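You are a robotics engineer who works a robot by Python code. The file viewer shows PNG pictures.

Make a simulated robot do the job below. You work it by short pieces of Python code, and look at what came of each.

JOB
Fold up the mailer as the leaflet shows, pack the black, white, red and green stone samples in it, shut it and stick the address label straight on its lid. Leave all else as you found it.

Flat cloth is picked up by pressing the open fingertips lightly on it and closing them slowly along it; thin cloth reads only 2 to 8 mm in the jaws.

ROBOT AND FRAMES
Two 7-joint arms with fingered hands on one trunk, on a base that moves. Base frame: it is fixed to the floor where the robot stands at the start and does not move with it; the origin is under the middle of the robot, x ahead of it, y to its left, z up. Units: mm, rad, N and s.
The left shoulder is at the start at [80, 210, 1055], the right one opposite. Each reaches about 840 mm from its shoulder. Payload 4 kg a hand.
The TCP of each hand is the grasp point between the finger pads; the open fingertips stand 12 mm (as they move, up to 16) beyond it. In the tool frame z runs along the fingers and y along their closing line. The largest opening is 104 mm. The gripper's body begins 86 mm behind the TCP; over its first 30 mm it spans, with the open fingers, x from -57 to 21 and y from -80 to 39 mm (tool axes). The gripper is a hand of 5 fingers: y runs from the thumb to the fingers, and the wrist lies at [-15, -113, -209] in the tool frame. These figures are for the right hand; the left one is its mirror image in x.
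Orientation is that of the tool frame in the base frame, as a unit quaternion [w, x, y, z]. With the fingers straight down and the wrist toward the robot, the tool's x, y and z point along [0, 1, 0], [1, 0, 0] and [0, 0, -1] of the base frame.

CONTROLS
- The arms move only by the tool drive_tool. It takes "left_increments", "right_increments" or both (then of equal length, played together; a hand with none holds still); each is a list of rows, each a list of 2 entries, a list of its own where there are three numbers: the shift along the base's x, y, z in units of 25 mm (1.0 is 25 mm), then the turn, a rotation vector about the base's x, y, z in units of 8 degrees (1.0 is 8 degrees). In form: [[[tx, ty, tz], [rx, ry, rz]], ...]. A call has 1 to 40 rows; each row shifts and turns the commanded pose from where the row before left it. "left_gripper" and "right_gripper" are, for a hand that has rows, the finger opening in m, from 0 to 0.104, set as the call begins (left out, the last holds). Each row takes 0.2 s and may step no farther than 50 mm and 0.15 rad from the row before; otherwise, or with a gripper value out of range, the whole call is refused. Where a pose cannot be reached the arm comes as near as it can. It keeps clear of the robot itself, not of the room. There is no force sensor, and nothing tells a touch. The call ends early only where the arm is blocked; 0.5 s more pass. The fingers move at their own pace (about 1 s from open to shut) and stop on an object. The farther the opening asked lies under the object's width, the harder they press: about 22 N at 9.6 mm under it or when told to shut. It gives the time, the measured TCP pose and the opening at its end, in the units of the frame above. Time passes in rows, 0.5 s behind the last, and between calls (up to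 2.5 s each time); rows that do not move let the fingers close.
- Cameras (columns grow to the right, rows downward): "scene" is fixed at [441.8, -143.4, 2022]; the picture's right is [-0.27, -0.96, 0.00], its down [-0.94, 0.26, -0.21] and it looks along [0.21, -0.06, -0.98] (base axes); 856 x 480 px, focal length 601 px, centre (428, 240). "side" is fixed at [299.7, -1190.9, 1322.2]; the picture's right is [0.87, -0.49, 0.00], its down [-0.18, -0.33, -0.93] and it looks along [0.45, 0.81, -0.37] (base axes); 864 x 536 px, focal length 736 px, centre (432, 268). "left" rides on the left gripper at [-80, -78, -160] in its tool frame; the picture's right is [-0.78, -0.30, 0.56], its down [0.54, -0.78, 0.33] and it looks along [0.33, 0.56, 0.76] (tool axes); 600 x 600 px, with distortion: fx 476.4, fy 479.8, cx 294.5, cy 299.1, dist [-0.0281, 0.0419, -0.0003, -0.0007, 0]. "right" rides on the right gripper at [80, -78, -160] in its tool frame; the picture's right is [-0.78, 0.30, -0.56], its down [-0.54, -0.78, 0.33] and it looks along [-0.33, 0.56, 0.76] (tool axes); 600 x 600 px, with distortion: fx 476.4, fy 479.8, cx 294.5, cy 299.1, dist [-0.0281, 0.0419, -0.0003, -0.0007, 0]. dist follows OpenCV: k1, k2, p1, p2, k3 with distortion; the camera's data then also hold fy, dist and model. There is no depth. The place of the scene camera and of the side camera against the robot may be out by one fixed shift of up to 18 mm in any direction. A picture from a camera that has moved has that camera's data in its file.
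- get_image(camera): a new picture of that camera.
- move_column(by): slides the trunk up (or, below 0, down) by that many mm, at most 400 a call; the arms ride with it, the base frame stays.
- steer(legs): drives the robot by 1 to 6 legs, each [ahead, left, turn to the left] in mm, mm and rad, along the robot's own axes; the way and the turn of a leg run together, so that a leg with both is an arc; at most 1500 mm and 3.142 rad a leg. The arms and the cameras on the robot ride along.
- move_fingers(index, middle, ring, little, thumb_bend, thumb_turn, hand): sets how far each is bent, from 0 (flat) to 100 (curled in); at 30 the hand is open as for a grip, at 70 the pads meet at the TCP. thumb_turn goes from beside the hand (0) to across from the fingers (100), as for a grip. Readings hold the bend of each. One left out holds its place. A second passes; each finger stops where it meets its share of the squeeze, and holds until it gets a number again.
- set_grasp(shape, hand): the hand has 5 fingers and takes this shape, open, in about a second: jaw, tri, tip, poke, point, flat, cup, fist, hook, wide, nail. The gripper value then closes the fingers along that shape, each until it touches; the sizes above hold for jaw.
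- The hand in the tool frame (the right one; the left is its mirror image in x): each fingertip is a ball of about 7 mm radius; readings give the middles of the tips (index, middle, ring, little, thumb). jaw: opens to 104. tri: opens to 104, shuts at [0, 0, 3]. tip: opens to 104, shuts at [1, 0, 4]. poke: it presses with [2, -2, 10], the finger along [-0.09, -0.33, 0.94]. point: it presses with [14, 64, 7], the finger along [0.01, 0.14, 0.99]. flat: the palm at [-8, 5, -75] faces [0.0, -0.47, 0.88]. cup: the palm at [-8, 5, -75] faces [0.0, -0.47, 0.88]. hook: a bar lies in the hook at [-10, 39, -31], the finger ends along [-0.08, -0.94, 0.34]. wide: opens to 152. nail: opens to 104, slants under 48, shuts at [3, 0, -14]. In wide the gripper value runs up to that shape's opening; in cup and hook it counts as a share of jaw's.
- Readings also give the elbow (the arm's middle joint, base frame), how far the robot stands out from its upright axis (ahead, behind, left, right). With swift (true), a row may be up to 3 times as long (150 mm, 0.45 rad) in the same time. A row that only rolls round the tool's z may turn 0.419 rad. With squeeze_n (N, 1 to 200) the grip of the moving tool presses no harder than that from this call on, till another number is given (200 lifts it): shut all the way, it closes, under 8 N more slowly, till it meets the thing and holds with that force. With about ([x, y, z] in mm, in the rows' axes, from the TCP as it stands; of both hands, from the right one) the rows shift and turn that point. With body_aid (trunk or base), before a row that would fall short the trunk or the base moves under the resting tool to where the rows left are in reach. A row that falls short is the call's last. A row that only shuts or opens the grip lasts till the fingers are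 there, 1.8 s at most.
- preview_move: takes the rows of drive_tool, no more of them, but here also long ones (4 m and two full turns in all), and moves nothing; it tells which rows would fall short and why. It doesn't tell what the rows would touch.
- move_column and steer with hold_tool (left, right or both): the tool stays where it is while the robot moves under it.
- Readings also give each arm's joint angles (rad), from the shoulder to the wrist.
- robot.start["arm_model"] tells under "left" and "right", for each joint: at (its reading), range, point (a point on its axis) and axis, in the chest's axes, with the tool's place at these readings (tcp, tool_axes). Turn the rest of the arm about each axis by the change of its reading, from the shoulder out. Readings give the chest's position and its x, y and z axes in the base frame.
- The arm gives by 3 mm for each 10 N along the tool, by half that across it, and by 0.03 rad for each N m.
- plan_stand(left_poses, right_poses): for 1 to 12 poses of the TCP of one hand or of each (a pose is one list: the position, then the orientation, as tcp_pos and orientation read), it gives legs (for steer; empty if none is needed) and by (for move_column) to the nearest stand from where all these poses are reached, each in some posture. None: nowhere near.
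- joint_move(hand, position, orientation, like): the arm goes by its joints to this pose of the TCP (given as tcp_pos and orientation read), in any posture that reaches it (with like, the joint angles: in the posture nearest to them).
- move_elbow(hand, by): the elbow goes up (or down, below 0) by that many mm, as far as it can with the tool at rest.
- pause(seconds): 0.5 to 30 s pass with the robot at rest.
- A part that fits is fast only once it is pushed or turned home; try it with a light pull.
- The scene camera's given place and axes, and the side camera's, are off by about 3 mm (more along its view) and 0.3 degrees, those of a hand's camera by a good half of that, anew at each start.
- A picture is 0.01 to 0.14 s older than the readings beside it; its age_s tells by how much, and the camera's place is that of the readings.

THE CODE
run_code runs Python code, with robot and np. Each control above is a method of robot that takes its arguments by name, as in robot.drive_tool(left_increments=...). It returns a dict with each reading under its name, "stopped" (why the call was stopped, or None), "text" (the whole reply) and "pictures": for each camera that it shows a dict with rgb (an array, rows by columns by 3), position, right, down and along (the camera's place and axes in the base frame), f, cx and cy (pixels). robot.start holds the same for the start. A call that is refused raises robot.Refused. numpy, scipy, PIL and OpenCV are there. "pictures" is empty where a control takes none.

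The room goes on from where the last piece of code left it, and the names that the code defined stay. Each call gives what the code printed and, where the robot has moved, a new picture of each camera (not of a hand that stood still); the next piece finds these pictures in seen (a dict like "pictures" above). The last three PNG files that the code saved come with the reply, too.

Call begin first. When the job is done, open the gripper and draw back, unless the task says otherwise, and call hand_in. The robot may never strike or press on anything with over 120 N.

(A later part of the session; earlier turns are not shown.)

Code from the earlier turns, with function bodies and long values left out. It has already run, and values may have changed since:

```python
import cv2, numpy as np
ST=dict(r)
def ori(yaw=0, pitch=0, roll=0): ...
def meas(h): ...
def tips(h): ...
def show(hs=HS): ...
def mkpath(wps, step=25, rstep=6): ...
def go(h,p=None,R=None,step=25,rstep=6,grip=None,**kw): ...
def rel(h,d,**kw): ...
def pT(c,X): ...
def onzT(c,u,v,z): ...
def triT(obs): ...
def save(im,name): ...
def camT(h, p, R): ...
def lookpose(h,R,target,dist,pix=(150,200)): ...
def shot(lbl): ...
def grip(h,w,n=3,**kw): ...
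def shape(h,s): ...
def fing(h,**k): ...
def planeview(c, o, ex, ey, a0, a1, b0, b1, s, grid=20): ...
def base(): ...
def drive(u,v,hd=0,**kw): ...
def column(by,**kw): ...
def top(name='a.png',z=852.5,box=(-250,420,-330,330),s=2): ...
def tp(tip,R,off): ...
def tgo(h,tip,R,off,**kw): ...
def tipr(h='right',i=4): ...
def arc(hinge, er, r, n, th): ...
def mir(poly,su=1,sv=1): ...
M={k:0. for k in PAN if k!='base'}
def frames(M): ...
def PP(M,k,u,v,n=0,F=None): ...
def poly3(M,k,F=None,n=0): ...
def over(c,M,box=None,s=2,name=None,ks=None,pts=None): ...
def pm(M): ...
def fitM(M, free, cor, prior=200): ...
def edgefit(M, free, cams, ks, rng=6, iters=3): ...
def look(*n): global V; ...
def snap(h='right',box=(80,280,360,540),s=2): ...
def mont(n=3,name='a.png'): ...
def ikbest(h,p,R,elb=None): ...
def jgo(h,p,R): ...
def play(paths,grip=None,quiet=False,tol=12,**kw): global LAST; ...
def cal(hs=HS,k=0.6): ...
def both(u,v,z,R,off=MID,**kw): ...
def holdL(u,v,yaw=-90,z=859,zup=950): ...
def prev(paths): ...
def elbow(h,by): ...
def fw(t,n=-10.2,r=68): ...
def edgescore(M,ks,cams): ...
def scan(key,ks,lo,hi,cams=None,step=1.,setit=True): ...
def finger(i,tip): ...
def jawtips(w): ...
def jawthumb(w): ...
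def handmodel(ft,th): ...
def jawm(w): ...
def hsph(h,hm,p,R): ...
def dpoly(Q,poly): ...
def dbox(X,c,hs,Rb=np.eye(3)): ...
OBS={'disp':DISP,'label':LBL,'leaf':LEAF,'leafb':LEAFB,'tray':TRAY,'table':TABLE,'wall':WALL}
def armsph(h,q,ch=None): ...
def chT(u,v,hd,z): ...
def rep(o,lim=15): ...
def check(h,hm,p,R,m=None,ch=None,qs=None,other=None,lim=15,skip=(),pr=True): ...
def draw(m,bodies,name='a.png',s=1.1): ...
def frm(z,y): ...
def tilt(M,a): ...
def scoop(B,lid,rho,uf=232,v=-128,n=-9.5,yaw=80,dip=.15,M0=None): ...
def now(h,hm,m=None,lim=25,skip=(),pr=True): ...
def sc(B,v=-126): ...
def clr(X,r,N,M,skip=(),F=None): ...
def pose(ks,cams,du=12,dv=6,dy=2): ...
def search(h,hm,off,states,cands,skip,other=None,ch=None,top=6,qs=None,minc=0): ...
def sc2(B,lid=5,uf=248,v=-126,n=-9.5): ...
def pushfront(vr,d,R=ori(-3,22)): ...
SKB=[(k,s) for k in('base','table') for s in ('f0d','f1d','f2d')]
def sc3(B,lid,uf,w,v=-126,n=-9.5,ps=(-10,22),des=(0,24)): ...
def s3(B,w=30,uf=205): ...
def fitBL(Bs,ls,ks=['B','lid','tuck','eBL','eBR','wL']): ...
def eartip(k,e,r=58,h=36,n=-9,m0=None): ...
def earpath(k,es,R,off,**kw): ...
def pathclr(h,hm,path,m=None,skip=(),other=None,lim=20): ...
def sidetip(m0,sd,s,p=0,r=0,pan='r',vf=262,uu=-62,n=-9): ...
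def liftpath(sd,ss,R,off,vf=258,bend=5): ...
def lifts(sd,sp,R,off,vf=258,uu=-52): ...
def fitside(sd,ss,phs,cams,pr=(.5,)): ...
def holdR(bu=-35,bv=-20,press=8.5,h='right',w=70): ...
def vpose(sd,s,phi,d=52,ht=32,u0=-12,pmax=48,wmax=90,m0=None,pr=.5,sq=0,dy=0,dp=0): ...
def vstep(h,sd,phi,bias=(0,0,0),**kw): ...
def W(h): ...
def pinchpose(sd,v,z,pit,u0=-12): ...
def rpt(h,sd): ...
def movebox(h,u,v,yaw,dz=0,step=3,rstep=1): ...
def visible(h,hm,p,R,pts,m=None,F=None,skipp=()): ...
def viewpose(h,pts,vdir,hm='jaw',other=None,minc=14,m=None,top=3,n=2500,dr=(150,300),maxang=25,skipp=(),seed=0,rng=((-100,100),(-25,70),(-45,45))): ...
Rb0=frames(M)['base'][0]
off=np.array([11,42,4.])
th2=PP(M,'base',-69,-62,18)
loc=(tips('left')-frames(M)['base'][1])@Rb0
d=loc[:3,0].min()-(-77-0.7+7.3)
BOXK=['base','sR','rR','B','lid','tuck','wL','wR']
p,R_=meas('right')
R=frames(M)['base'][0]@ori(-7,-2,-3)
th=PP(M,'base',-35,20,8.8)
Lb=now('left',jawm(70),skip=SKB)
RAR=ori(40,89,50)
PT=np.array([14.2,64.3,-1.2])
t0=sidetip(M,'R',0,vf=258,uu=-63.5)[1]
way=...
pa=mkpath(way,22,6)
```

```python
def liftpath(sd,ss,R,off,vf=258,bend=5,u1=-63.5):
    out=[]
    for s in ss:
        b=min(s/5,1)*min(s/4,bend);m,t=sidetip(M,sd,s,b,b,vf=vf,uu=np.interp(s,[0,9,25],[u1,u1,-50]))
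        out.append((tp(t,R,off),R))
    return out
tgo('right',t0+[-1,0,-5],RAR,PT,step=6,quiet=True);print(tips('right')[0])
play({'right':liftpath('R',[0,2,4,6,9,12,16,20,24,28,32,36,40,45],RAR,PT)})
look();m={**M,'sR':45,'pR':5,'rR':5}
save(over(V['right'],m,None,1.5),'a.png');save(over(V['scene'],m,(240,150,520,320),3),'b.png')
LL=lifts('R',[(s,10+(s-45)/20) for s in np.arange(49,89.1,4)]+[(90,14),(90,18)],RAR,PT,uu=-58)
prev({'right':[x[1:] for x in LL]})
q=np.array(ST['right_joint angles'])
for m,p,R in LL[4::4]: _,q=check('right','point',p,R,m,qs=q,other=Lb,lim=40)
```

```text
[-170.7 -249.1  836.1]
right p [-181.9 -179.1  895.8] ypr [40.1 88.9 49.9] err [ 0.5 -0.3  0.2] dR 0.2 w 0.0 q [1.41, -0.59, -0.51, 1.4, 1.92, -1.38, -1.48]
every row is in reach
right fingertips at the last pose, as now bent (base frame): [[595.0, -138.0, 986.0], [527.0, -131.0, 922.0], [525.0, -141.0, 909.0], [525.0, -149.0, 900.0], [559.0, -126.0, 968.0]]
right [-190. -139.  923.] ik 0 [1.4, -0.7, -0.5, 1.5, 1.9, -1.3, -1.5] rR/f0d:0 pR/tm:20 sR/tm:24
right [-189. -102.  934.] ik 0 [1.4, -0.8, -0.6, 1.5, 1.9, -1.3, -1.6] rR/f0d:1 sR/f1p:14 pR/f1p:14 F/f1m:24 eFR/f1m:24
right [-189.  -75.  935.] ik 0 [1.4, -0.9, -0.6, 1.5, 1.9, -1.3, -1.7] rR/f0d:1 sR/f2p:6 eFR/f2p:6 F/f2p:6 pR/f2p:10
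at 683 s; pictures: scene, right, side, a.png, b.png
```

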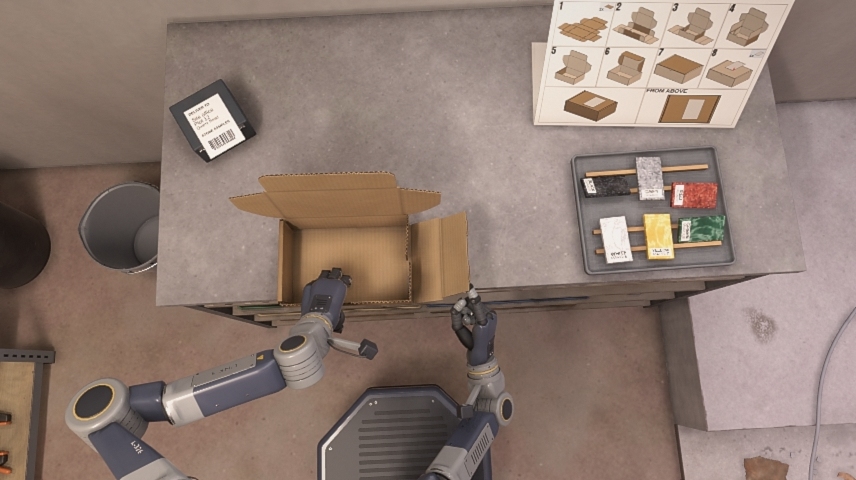

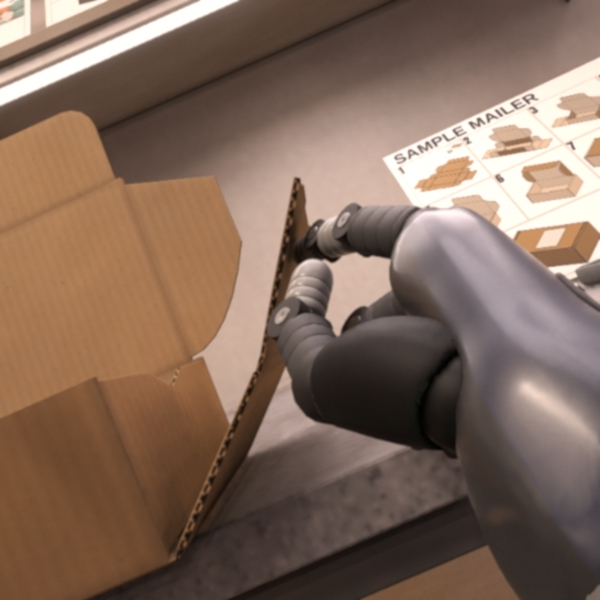

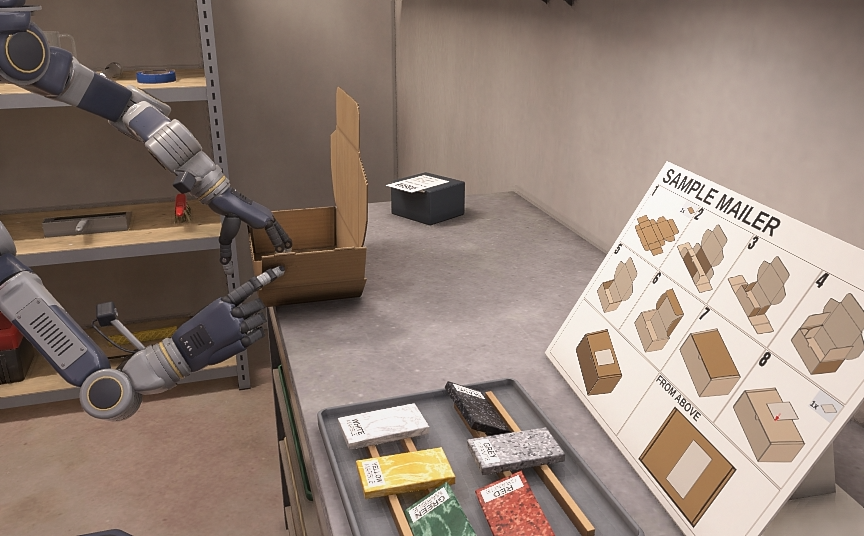

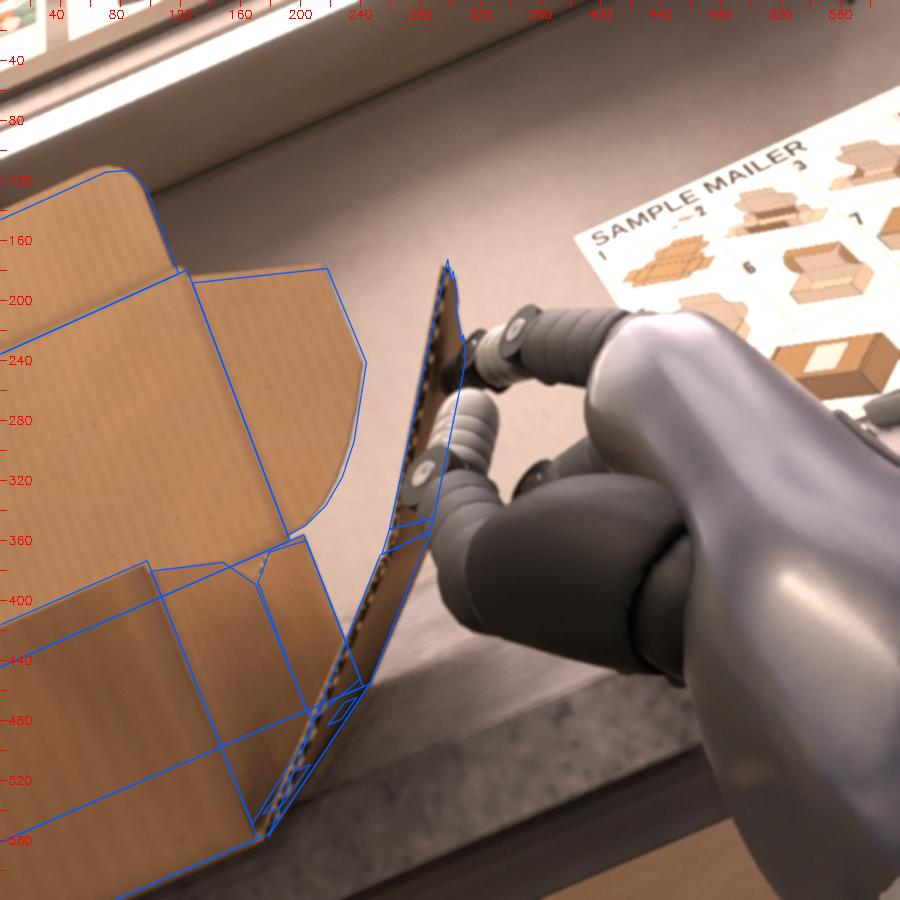

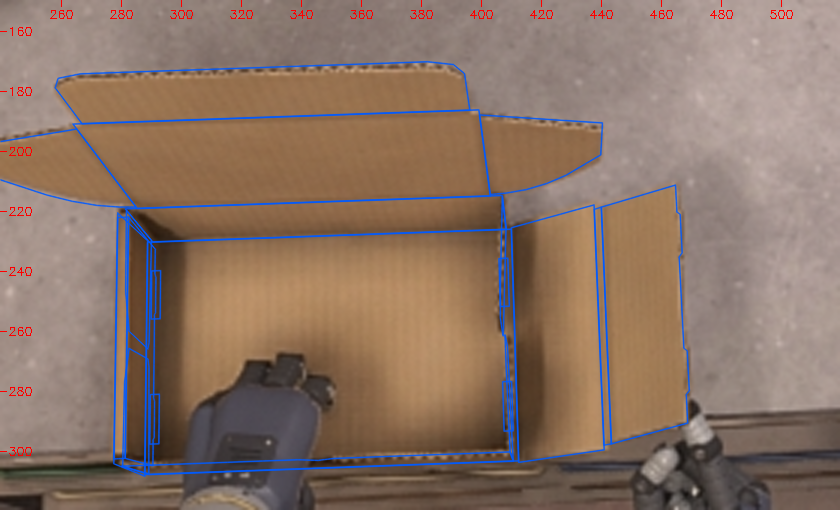

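```python
play({'right':[x[1:] for x in LL]})
look('scene');a=over(V['scene'],LL[-1][0],(240,150,520,320),3)
play({'right':[x[1:] for x in lifts('R',[(90,12)]+[(s,8) for s in np.arange(87,44,-4)],RAR,PT,uu=-58)]},quiet=True)
rel('right',[-60,-40,0],quiet=True)
look()
fitside('R',np.arange(46,76,1.),np.arange(-2,16,2.),['right','scene','side'])
pose(BOXK,['scene','side'],2,2,1);fitBL(np.arange(84,92,.5),[-1],['B','lid','tuck','wL','wR']);scan('F',['F'],82,96,cams=['right','left'],step=.5)
save(a,'c.png');save(over(V['right'],M,None,1.5),'a.png');save(over(V['scene'],M,(240,150,520,320),3),'b.png')
```

```text
right p [-188.8  -75.6  933.4] ypr [39.9 89.1 50. ] err [ 0.4 -0.6 -1.1] dR 0.2 w 0.0 q [1.35, -0.88, -0.57, 1.5, 1.86, -1.32, -1.66]
[(133.8, 56.0, 2.0, 0.5), (131.9, 56.0, 4.0, 0.5), (131.2, 57.0, 0.0, 0.5), (131.2, 55.0, 4.0, 0.5), (129.4, 54.0, 6.0, 0.5), (129.2, 55.0, 6.0, 0.5)]
pose {'u': -103.8, 'v': 8.8, 'yaw': -0.7}
[(211.0, 88.0, -1.0), (199.5, 87.5, -1.0), (178.1, 88.5, -1.0), (163.0, 87.0, -1.0), (136.4, 89.0, -1.0), (134.2, 86.5, -1.0)]
F [(87.0, 9.9), (85.5, 9.6), (93.0, 0.5)]
at 690 s; pictures: scene, right, side, c.png, a.png, b.png
```

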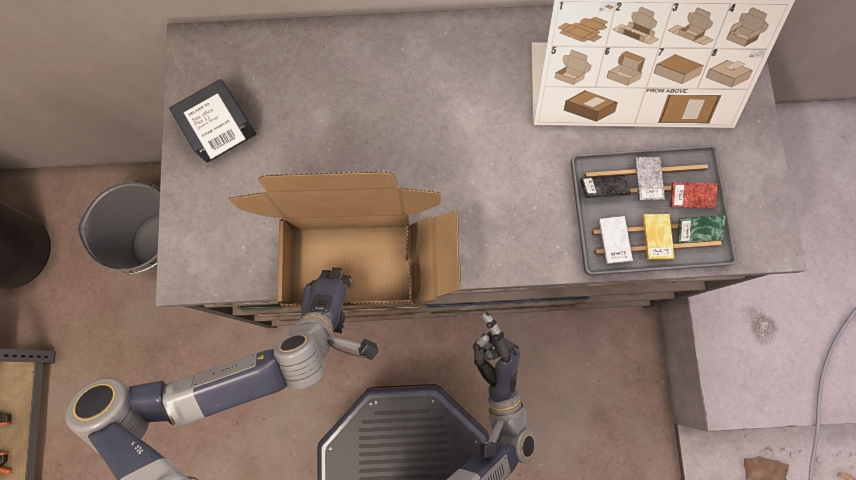

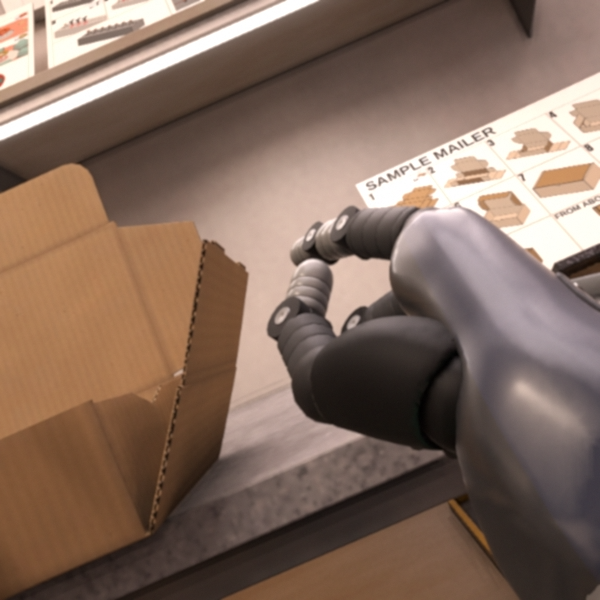

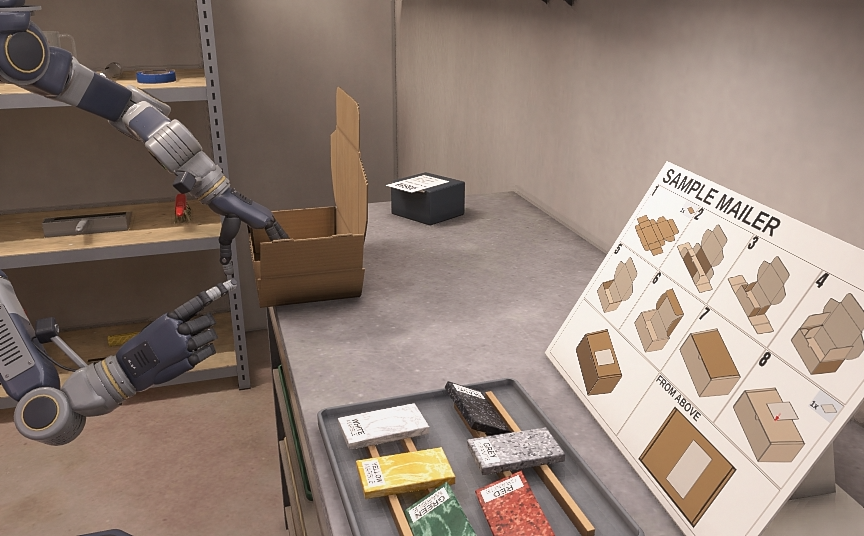

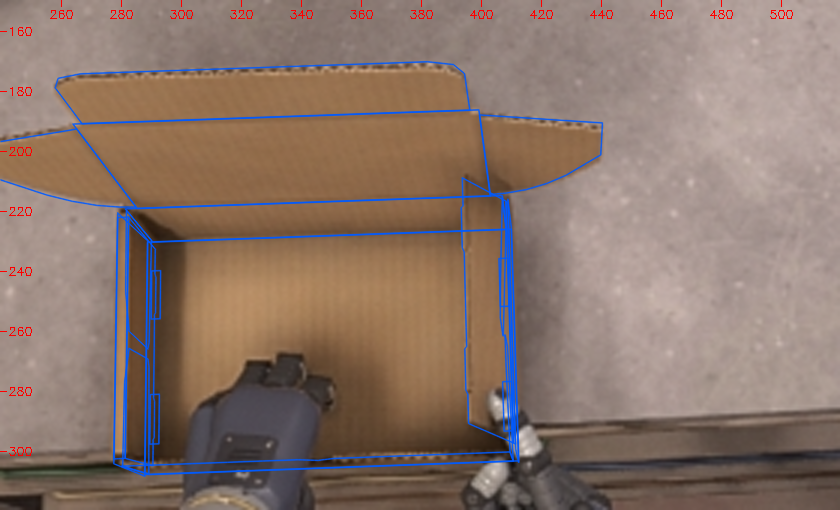

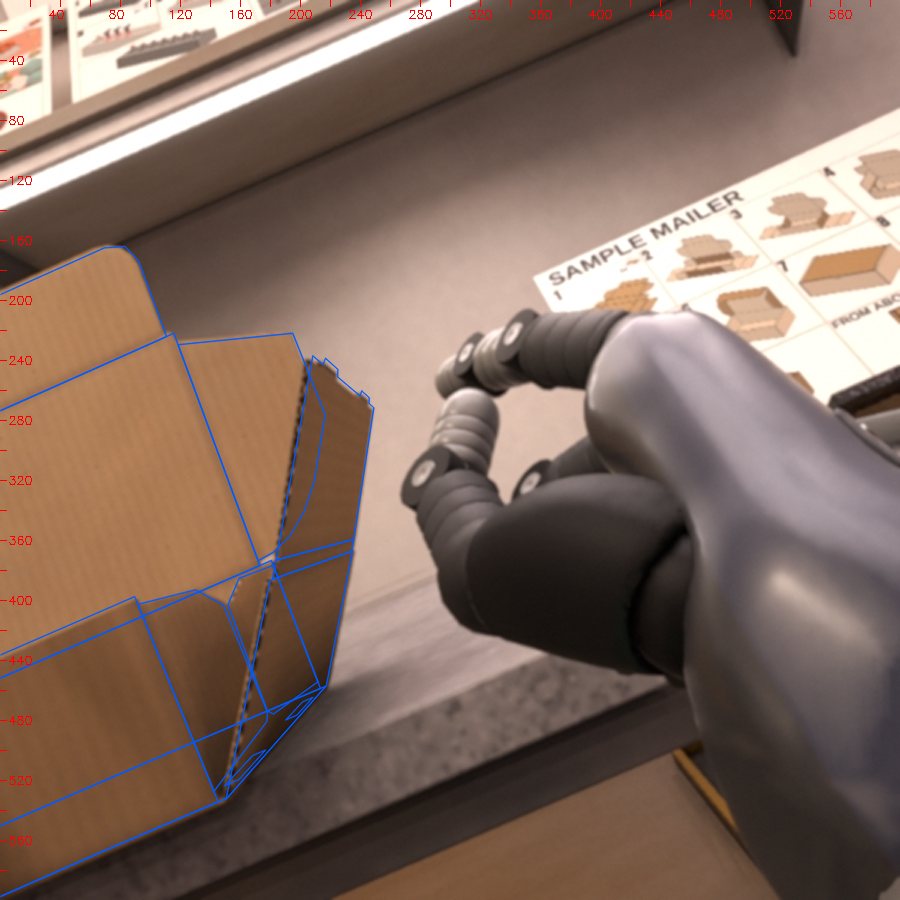

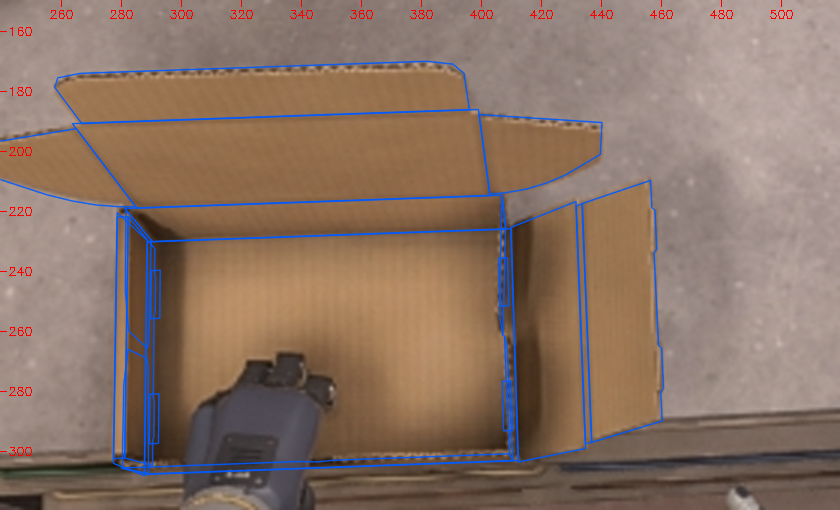

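```python
M['B']=88;M['F']=87.5
rel('right',[-20,-70,80],quiet=True);shape('right','jaw')
print(OBS.keys())
m,p0,R0_,w0=vpose('R',49,2,dy=12,pmax=48)
way=[{'right':(p0+[-40,-70,80],R0_)},{'right':(p0+[0,-25,10],R0_)},{'right':(p0,R0_)}]
pa=mkpath(way,22,6)
c=pathclr('right',jawm(90),pa['right'],other=Lb,lim=50)
prev(pa)
sp=[(52,2),(56,4),(60,7),(64,10),(68,11),(72,12),(76,12),(80,13),(84,14),(88,15),(90,20),(90,27),(90,34),(90,41),(90,48),(90,54),(90,60)]
seq=[vpose('R',s,ph,dy=np.interp(s,[55,85],[12,0]),pmax=48) for s,ph in sp]
for m,p,R,w in seq[::4]: check('right',jawm(w),p,R,m,qs=np.array([.8,.6,-.5,1.1,1.8,-1.8,-1.6]),other=Lb,lim=45)
```

```text
dict_keys(['disp', 'label', 'leaf', 'leafb', 'tray', 'table', 'wall'])
right 21 rows: table/td@20:16 rR/f0d@20:16 tray/wrist@20:32 pR/f0d@20:45
every row is in reach
right fingertips at the last pose, as now bent (base frame): [[613.0, -243.0, 955.0], [629.0, -250.0, 954.0], [642.0, -259.0, 955.0], [648.0, -280.0, 961.0], [585.0, -317.0, 868.0]]
right [-127. -241.  919.] ik 0 [0.8, 0.5, -0.5, 1.1, 1.7, -1.7, -1.6] rR/f1m:-2 table/td:20 tray/wrist:37 pR/f0d:43
right [-123. -201.  944.] ik 0 [0.7, 0.6, -0.5, 1.1, 1.8, -1.7, -1.5] rR/f0d:-1 pR/f0d:43 table/td:45
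right [-118. -161.  953.] ik 0 [0.6, 0.6, -0.6, 1.1, 1.8, -1.7, -1.5] rR/f0d:-0 pR/f0d:44
right [-117. -128.  948.] ik 0 [0.5, 0.6, -0.6, 1.1, 1.8, -1.6, -1.5] rR/f0d:-0 sR/td:37 pR/td:42 eFR/td:42 wR/palm:43
right [-117. -106.  934.] ik 0 [0.5, 0.6, -0.6, 1.1, 1.8, -1.5, -1.6] rR/f0d:-0 sR/td:14 eFR/td:19 eBR/td:26 pR/tm:29 table/td:37 base/td:40 wR/palm:42 lid/f3p:44
at 693 s; pictures: scene, right, side
```

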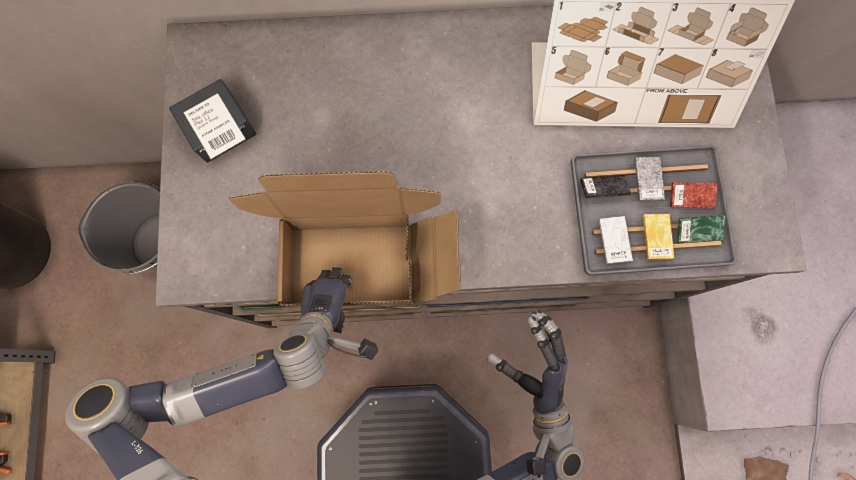

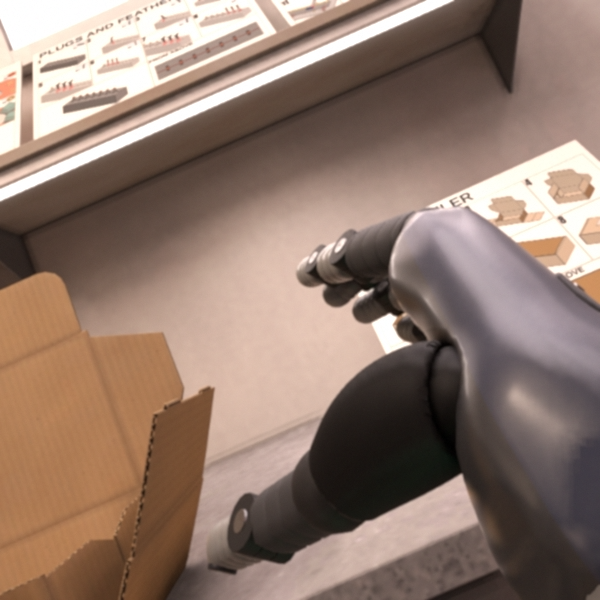

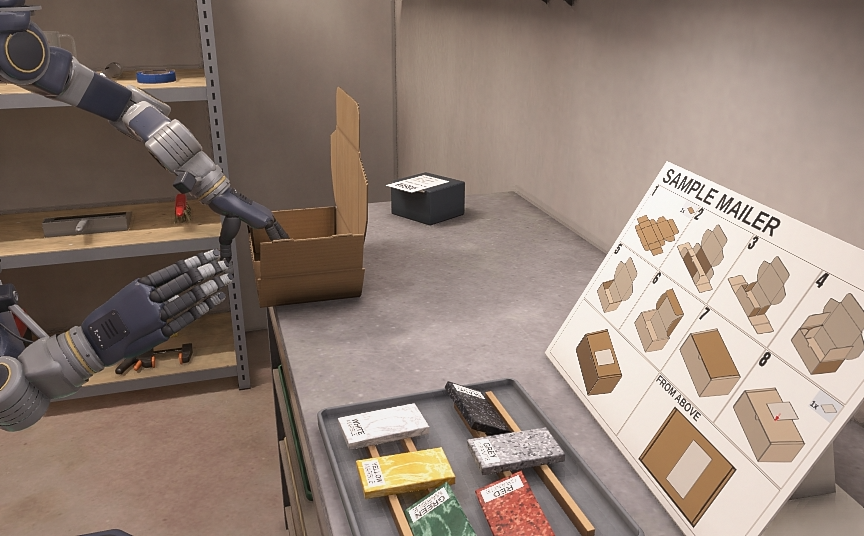

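```python
play(pa,grip={'right':90},quiet=True);cal('right');now('right',jawm(90),lim=45)
play({'right':[(p,R) for m,p,R,w in seq]})
look('scene');a=over(V['scene'],seq[-1][0],(240,150,520,320),3)
for phi in (72,84,96,108,120): m=vstep('right','R',phi,bias=(0,1.5,0),d=53,ht=36)
show(['right'])
look()
save(a,'c.png');save(over(V['right'],m,None,1.5),'a.png');save(over(V['scene'],m,(240,150,520,320),3),'b.png')
```

```text
right now: table/td:12 rR/f0d:18 tray/wrist:29 pR/f0d:45
right p [-119.  -106.4  935.9] ypr [89.2 48.1  0. ] err [-1.8 -0.1  1.5] dR 0.1 w 91.0 q [0.5, 0.57, -0.58, 1.11, 1.78, -1.55, -1.54]
72 w 80/-1 [-1.   1.1  1.7]
84 w 76/-1 [-1.   0.4  0.6]
96 w 70/-1 [-1.3  1.2  1.6]
108 w 64/-1 [-1.5 -0.   3.4]
120 w 57/-1 [-0.9 -0.3  2.2]
right p [-117.9  -92.1  906.5] ypr [89.1 21.8 -0.1] err [-0.9 -1.8  2.2] dR 0.3 w 54.4 q [0.48, 0.66, -0.77, 1.3, 1.42, -1.45, -1.25]
at 709 s; pictures: scene, right, side, c.png, a.png, b.png
```

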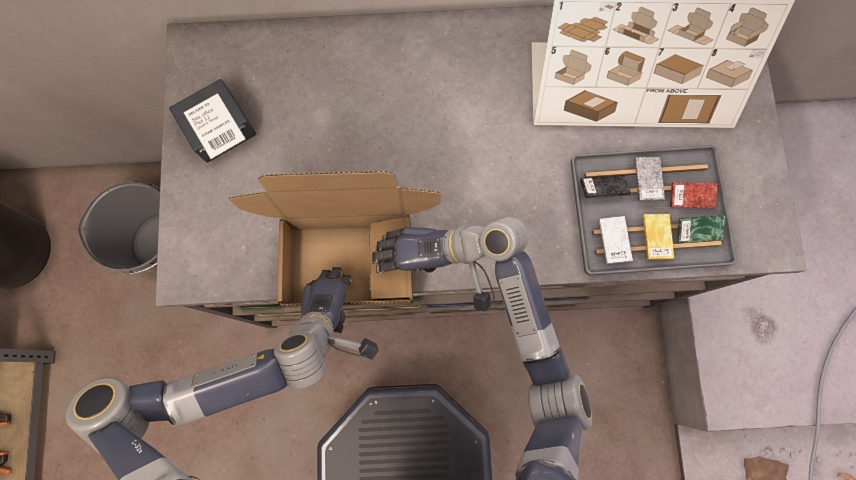

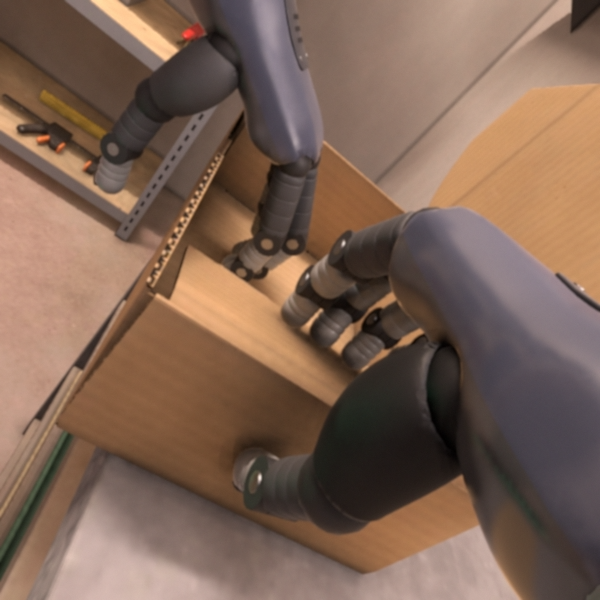

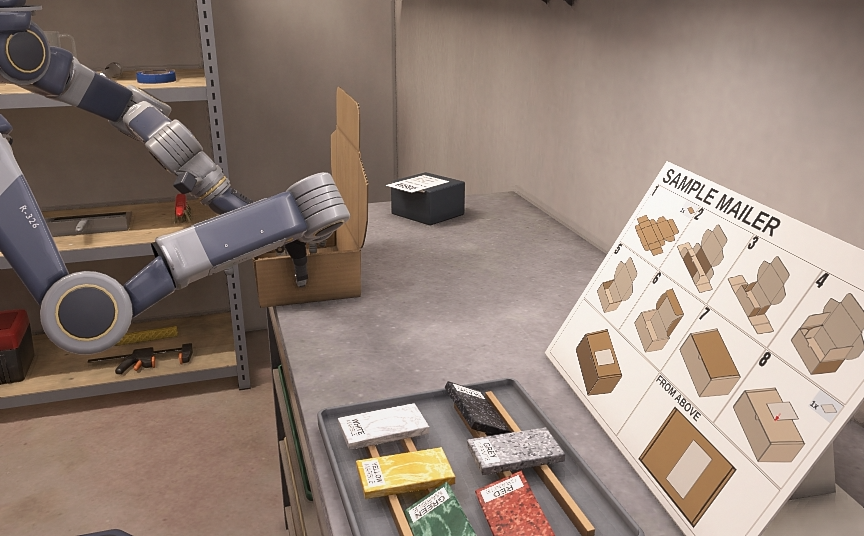

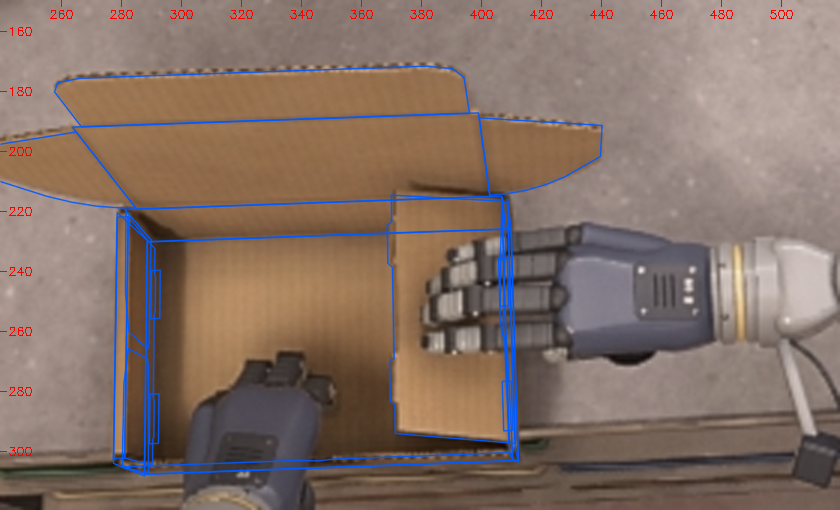

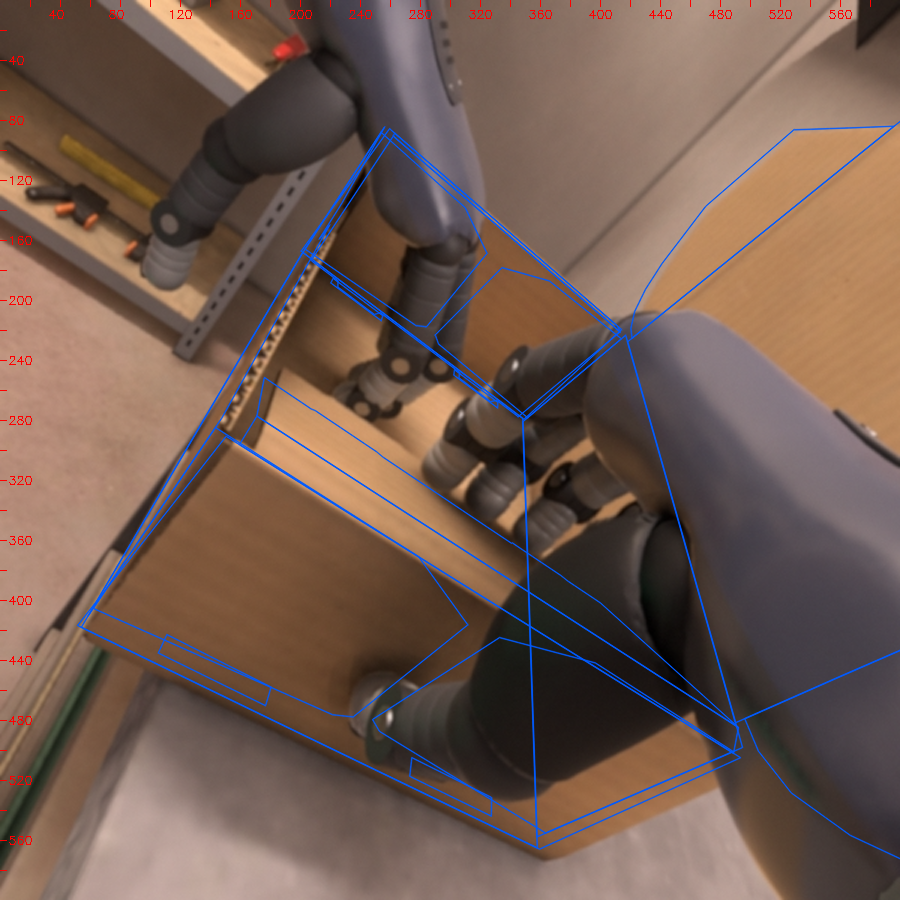

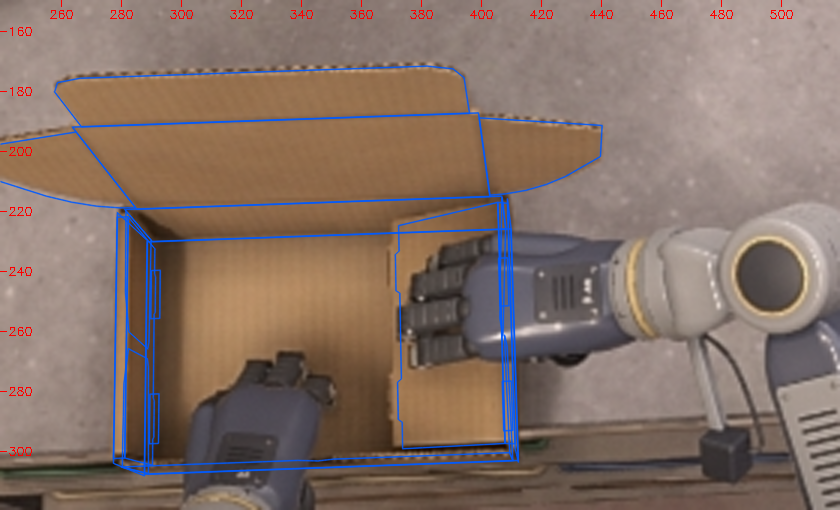

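```python
Rb0=frames(M)['base'][0]
for phi in (131,141,151,160): m=vstep('right','R',phi,bias=(0,0.5,-1),d=55,ht=34)
rpt('right','R')
for v,z,pit,g in ((113,31,-7,20),(114,31.5,-4,8),(115,32.5,0,0),(116,33,5,0),(117,33.5,10,0),(118,33.5,14,0),(119,33.5,17,0)):
    p,R=pinchpose('R',v,z,pit);go('right',p,R,step=2,rstep=2,grip=g,quiet=True);print(v,z,pit,end='');rpt('right','R')
look()
save(over(V['scene'],None,(300,190,460,320),5),'b.png');save(over(V['left'],None,(250,0,600,300),2),'c.png')
```

```text
131 w 51/-1 [-1.1 -0.4  1.4]
141 w 44/-1 [-0.7  0.7  0. ]
151 w 36/-1 [-1.3 -0.6  1.2]
160 w 29/-1 [-1.2 -3.   0.2]
  w 30.0 idx/mid/ring/thumb (v,z) [[93.6, 31.4], [92.3, 31.5], [92.8, 33.7], [132.1, 34.8]] err [-1.2 -3.5  1.2]
113 31 -7  w 24.1 idx/mid/ring/thumb (v,z) [[94.4, 30.7], [92.4, 30.6], [95.1, 32.8], [130.2, 35.7]] err [-0.5 -0.5  1.5]
114 31.5 -4  w 21.4 idx/mid/ring/thumb (v,z) [[97.6, 31.4], [96.1, 30.5], [97.3, 35.2], [130.4, 34.9]] err [ 1.1 -1.3  0.9]
115 32.5 0  w 20.8 idx/mid/ring/thumb (v,z) [[98.3, 33.1], [98.5, 32.5], [98.4, 37.0], [131.0, 34.9]] err [-0.  -1.   0.3]
116 33 5  w 20.5 idx/mid/ring/thumb (v,z) [[98.4, 35.3], [98.5, 34.8], [98.8, 39.3], [129.1, 34.4]] err [ 0.5 -0.1  0.6]
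117 33.5 10  w 20.0 idx/mid/ring/thumb (v,z) [[99.7, 36.0], [100.5, 36.0], [101.1, 41.1], [130.0, 34.2]] err [ 0.1 -0.2 -0.1]
118 33.5 14  w 19.9 idx/mid/ring/thumb (v,z) [[100.4, 37.6], [100.9, 38.2], [102.1, 42.6], [130.0, 34.1]] err [0.9 0.3 0.2]
119 33.5 17  w 19.3 idx/mid/ring/thumb (v,z) [[104.7, 39.8], [102.2, 39.9], [102.9, 44.2], [130.8, 34.3]] err [0.6 0.6 1.1]
at 720 s; pictures: scene, right, side, b.png, c.png
```

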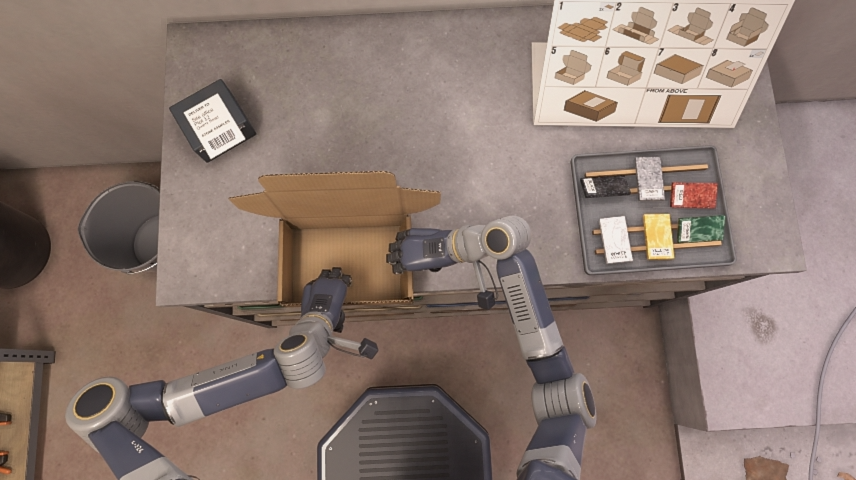

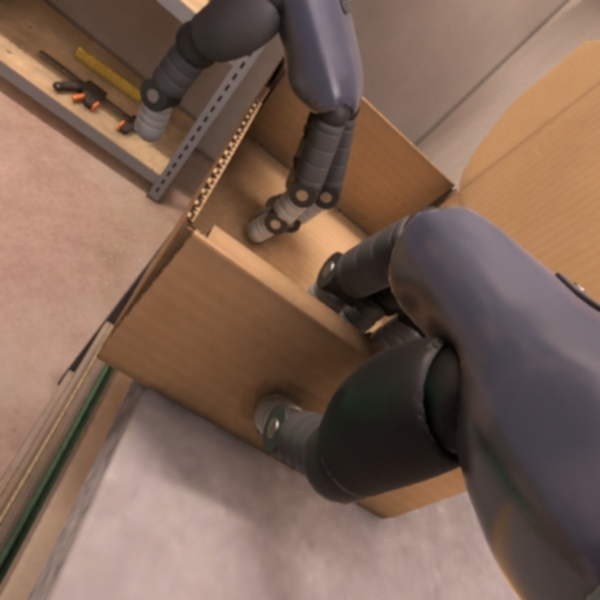

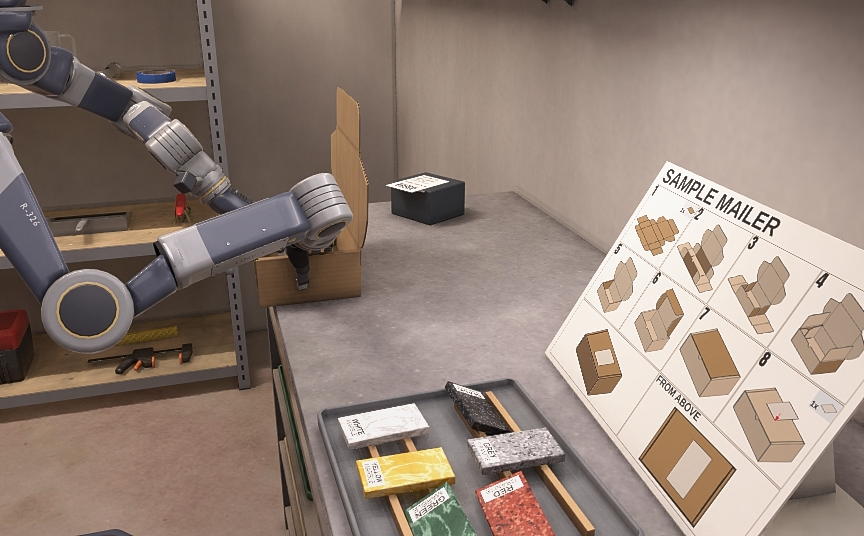

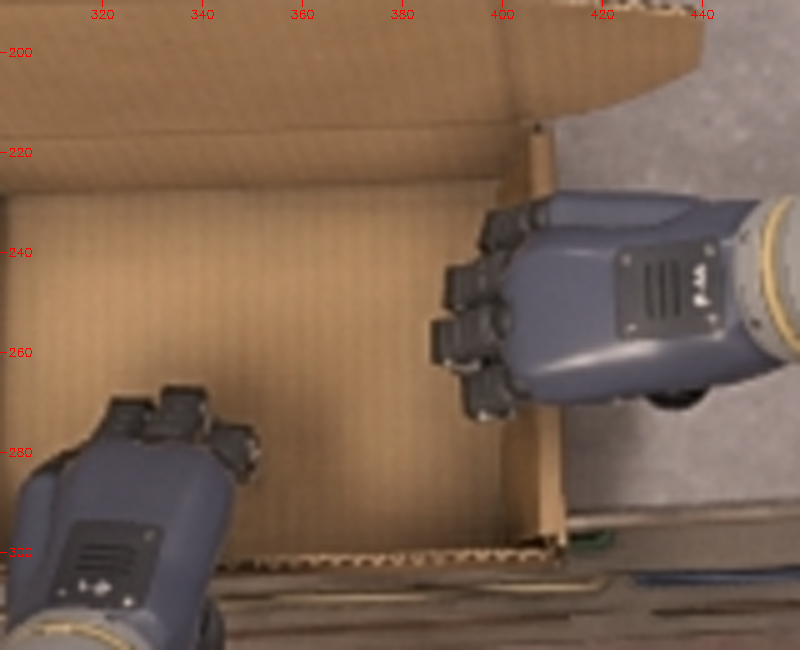

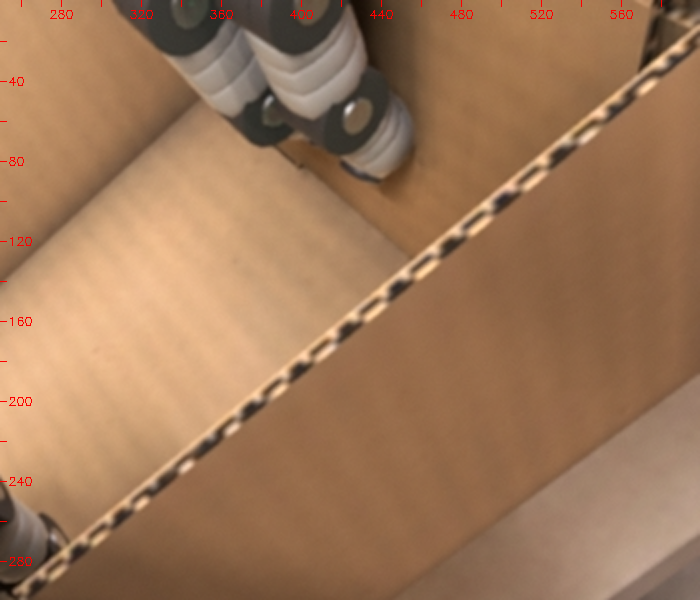

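```python
def repinch(h,sd,v,z,seq,op=30):
    grip(h,op);rpt(h,sd)
    p,R=pinchpose(sd,v,z,seq[0][2]);go(h,p,R,step=4,rstep=4,quiet=True);rpt(h,sd)
    for v,z,pit in seq:
        p,R=pinchpose(sd,v,z,pit);go(h,p,R,step=2,rstep=2,grip=0,quiet=True);print(v,z,pit,end='');rpt(h,sd)
repinch('right','R',117,26,[(117,26,-2),(118,26.5,3),(119,27,8)],op=26)
look()
save(over(V['scene'],None,(300,190,460,320),5),'b.png');save(over(V['left'],None,(250,0,600,300),2),'c.png')
```

```text
w 27.3 idx/mid/ring/thumb (v,z) [[101.0, 40.7], [98.9, 41.1], [99.8, 45.0], [138.3, 31.0]] err [-0.3  0.5  2.4]
  w 27.3 idx/mid/ring/thumb (v,z) [[99.3, 25.4], [97.4, 25.0], [97.1, 28.9], [137.8, 28.4]] err [-1.4 -0.5  0.5]
117 26 -2  w 15.5 idx/mid/ring/thumb (v,z) [[105.9, 27.3], [103.9, 27.7], [103.5, 31.2], [129.8, 29.3]] err [-1.8 -1.2  1.6]
118 26.5 3  w 13.9 idx/mid/ring/thumb (v,z) [[108.7, 27.8], [106.6, 27.9], [107.8, 31.7], [129.6, 29.1]] err [-0.4 -2.7  0. ]
119 27 8  w 11.5 idx/mid/ring/thumb (v,z) [[110.6, 27.4], [109.5, 28.0], [108.1, 32.0], [128.6, 27.6]] err [ 1.2 -1.1 -0.9]
at 726 s; pictures: scene, right, side, b.png, c.png
```

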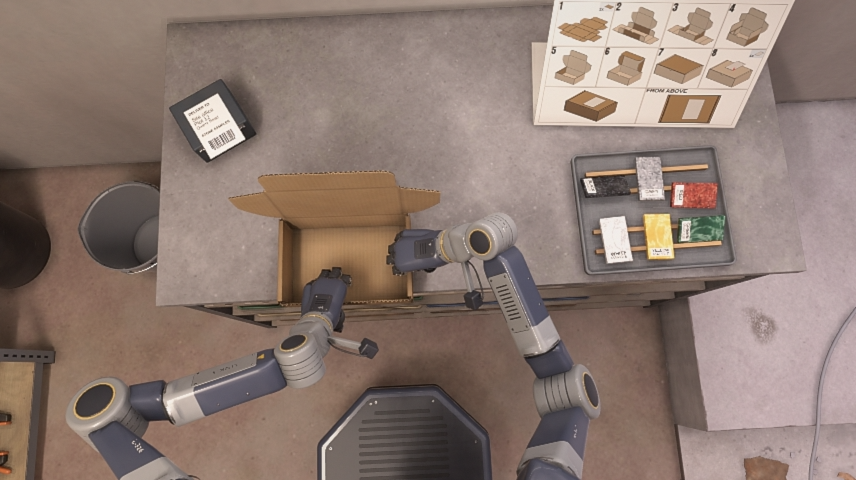

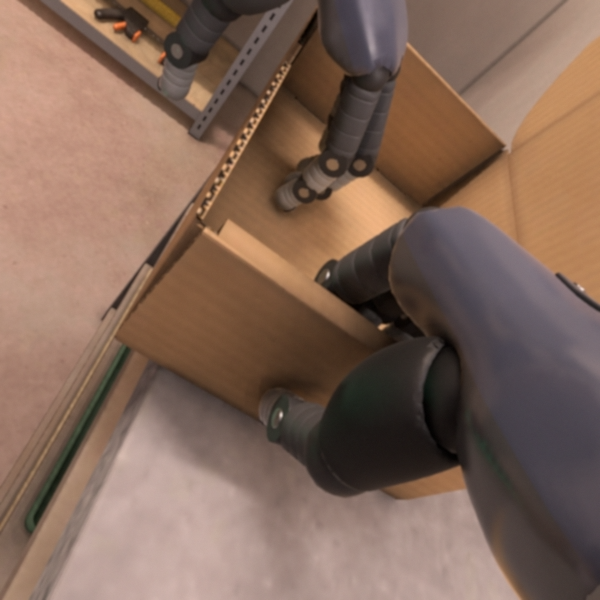

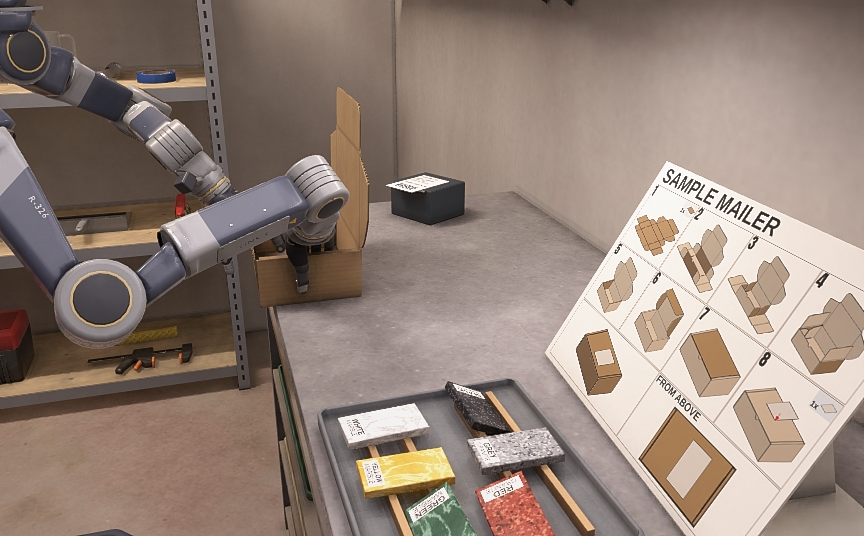

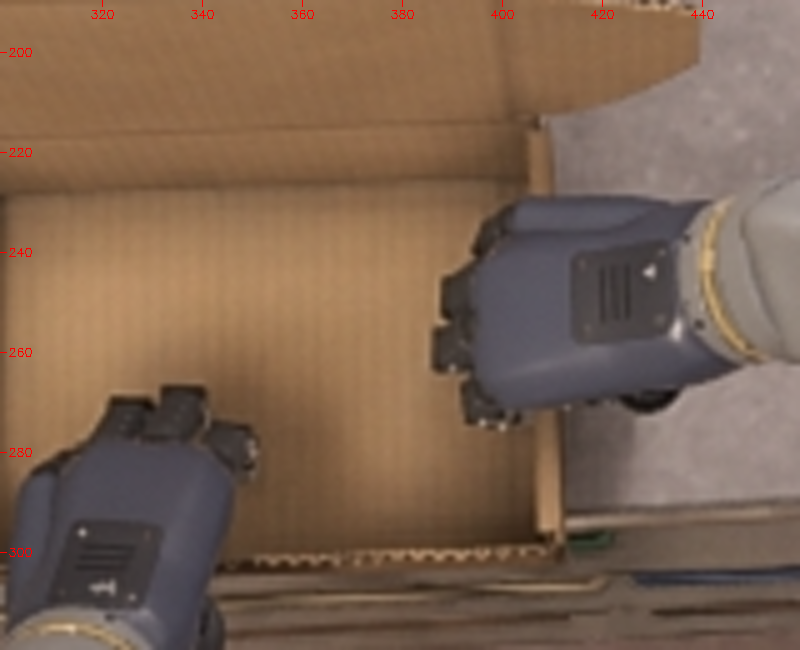

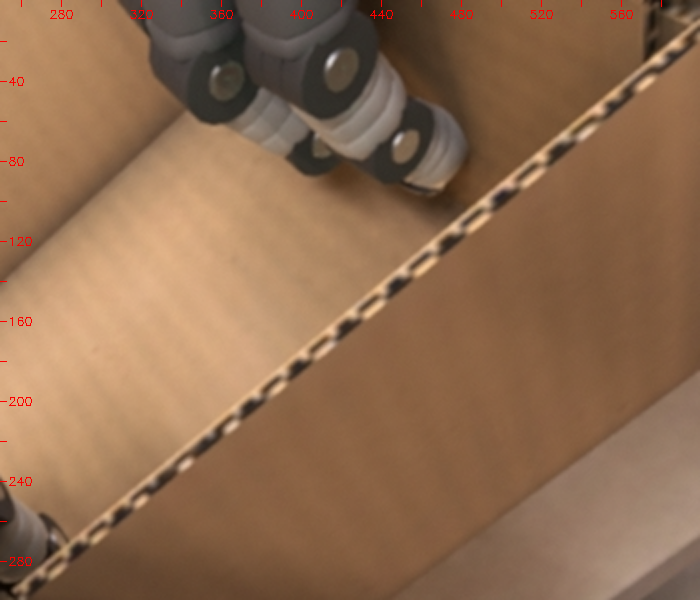

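```python
repinch('right','R',120,27,[(120,27,0),(120.5,27,4),(120.5,26.5,-2)],op=24)
repinch('right','R',120.5,32,[(120.5,32,2)],op=30)
grip('right',45);rpt('right','R');rel('right',[0,0,85],quiet=True)
M.update(sR=89,pR=88,rR=93,eFR=90,eBR=90)
look()
save(over(V['scene'],None,(260,190,440,320),5),'b.png');save(over(V['left'],None,(300,0,600,200),3),'c.png')
```

```text
w 25.2 idx/mid/ring/thumb (v,z) [[100.8, 30.9], [100.4, 30.1], [100.7, 34.6], [138.5, 26.0]] err [-0.4  0.1  1.4]
  w 25.6 idx/mid/ring/thumb (v,z) [[100.2, 28.6], [99.9, 27.7], [99.6, 32.2], [138.2, 28.7]] err [-0.1  1.5  1.5]
120 27 0  w 4.4 idx/mid/ring/thumb (v,z) [[110.0, 27.6], [109.8, 27.9], [108.8, 32.4], [128.5, 30.4]] err [0.4 2.9 1.9]
120.5 27 4  w 3.8 idx/mid/ring/thumb (v,z) [[110.0, 29.3], [110.0, 28.4], [109.2, 33.1], [128.8, 29.7]] err [0.2 3.2 1.9]
120.5 26.5 -2  w 3.4 idx/mid/ring/thumb (v,z) [[111.1, 28.0], [110.5, 28.1], [109.9, 32.3], [129.6, 30.8]] err [-0.1  2.2  2.4]
  w 30.3 idx/mid/ring/thumb (v,z) [[98.0, 26.3], [98.6, 26.3], [97.7, 30.0], [142.7, 28.6]] err [-0.8  0.2  1.1]
  w 30.3 idx/mid/ring/thumb (v,z) [[98.4, 33.0], [99.0, 32.9], [98.2, 36.7], [143.2, 32.3]] err [ 0.1 -0.3  0.8]
120.5 32 2  w 2.2 idx/mid/ring/thumb (v,z) [[110.5, 33.0], [110.5, 32.7], [110.7, 35.7], [129.7, 33.3]] err [0.1 3.1 1.5]
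  w 43.6 idx/mid/ring/thumb (v,z) [[90.1, 32.9], [91.1, 33.3], [90.0, 37.5], [150.6, 31.9]] err [-0.2  0.7  0.8]
at 740 s; pictures: scene, right, side, b.png, c.png
```

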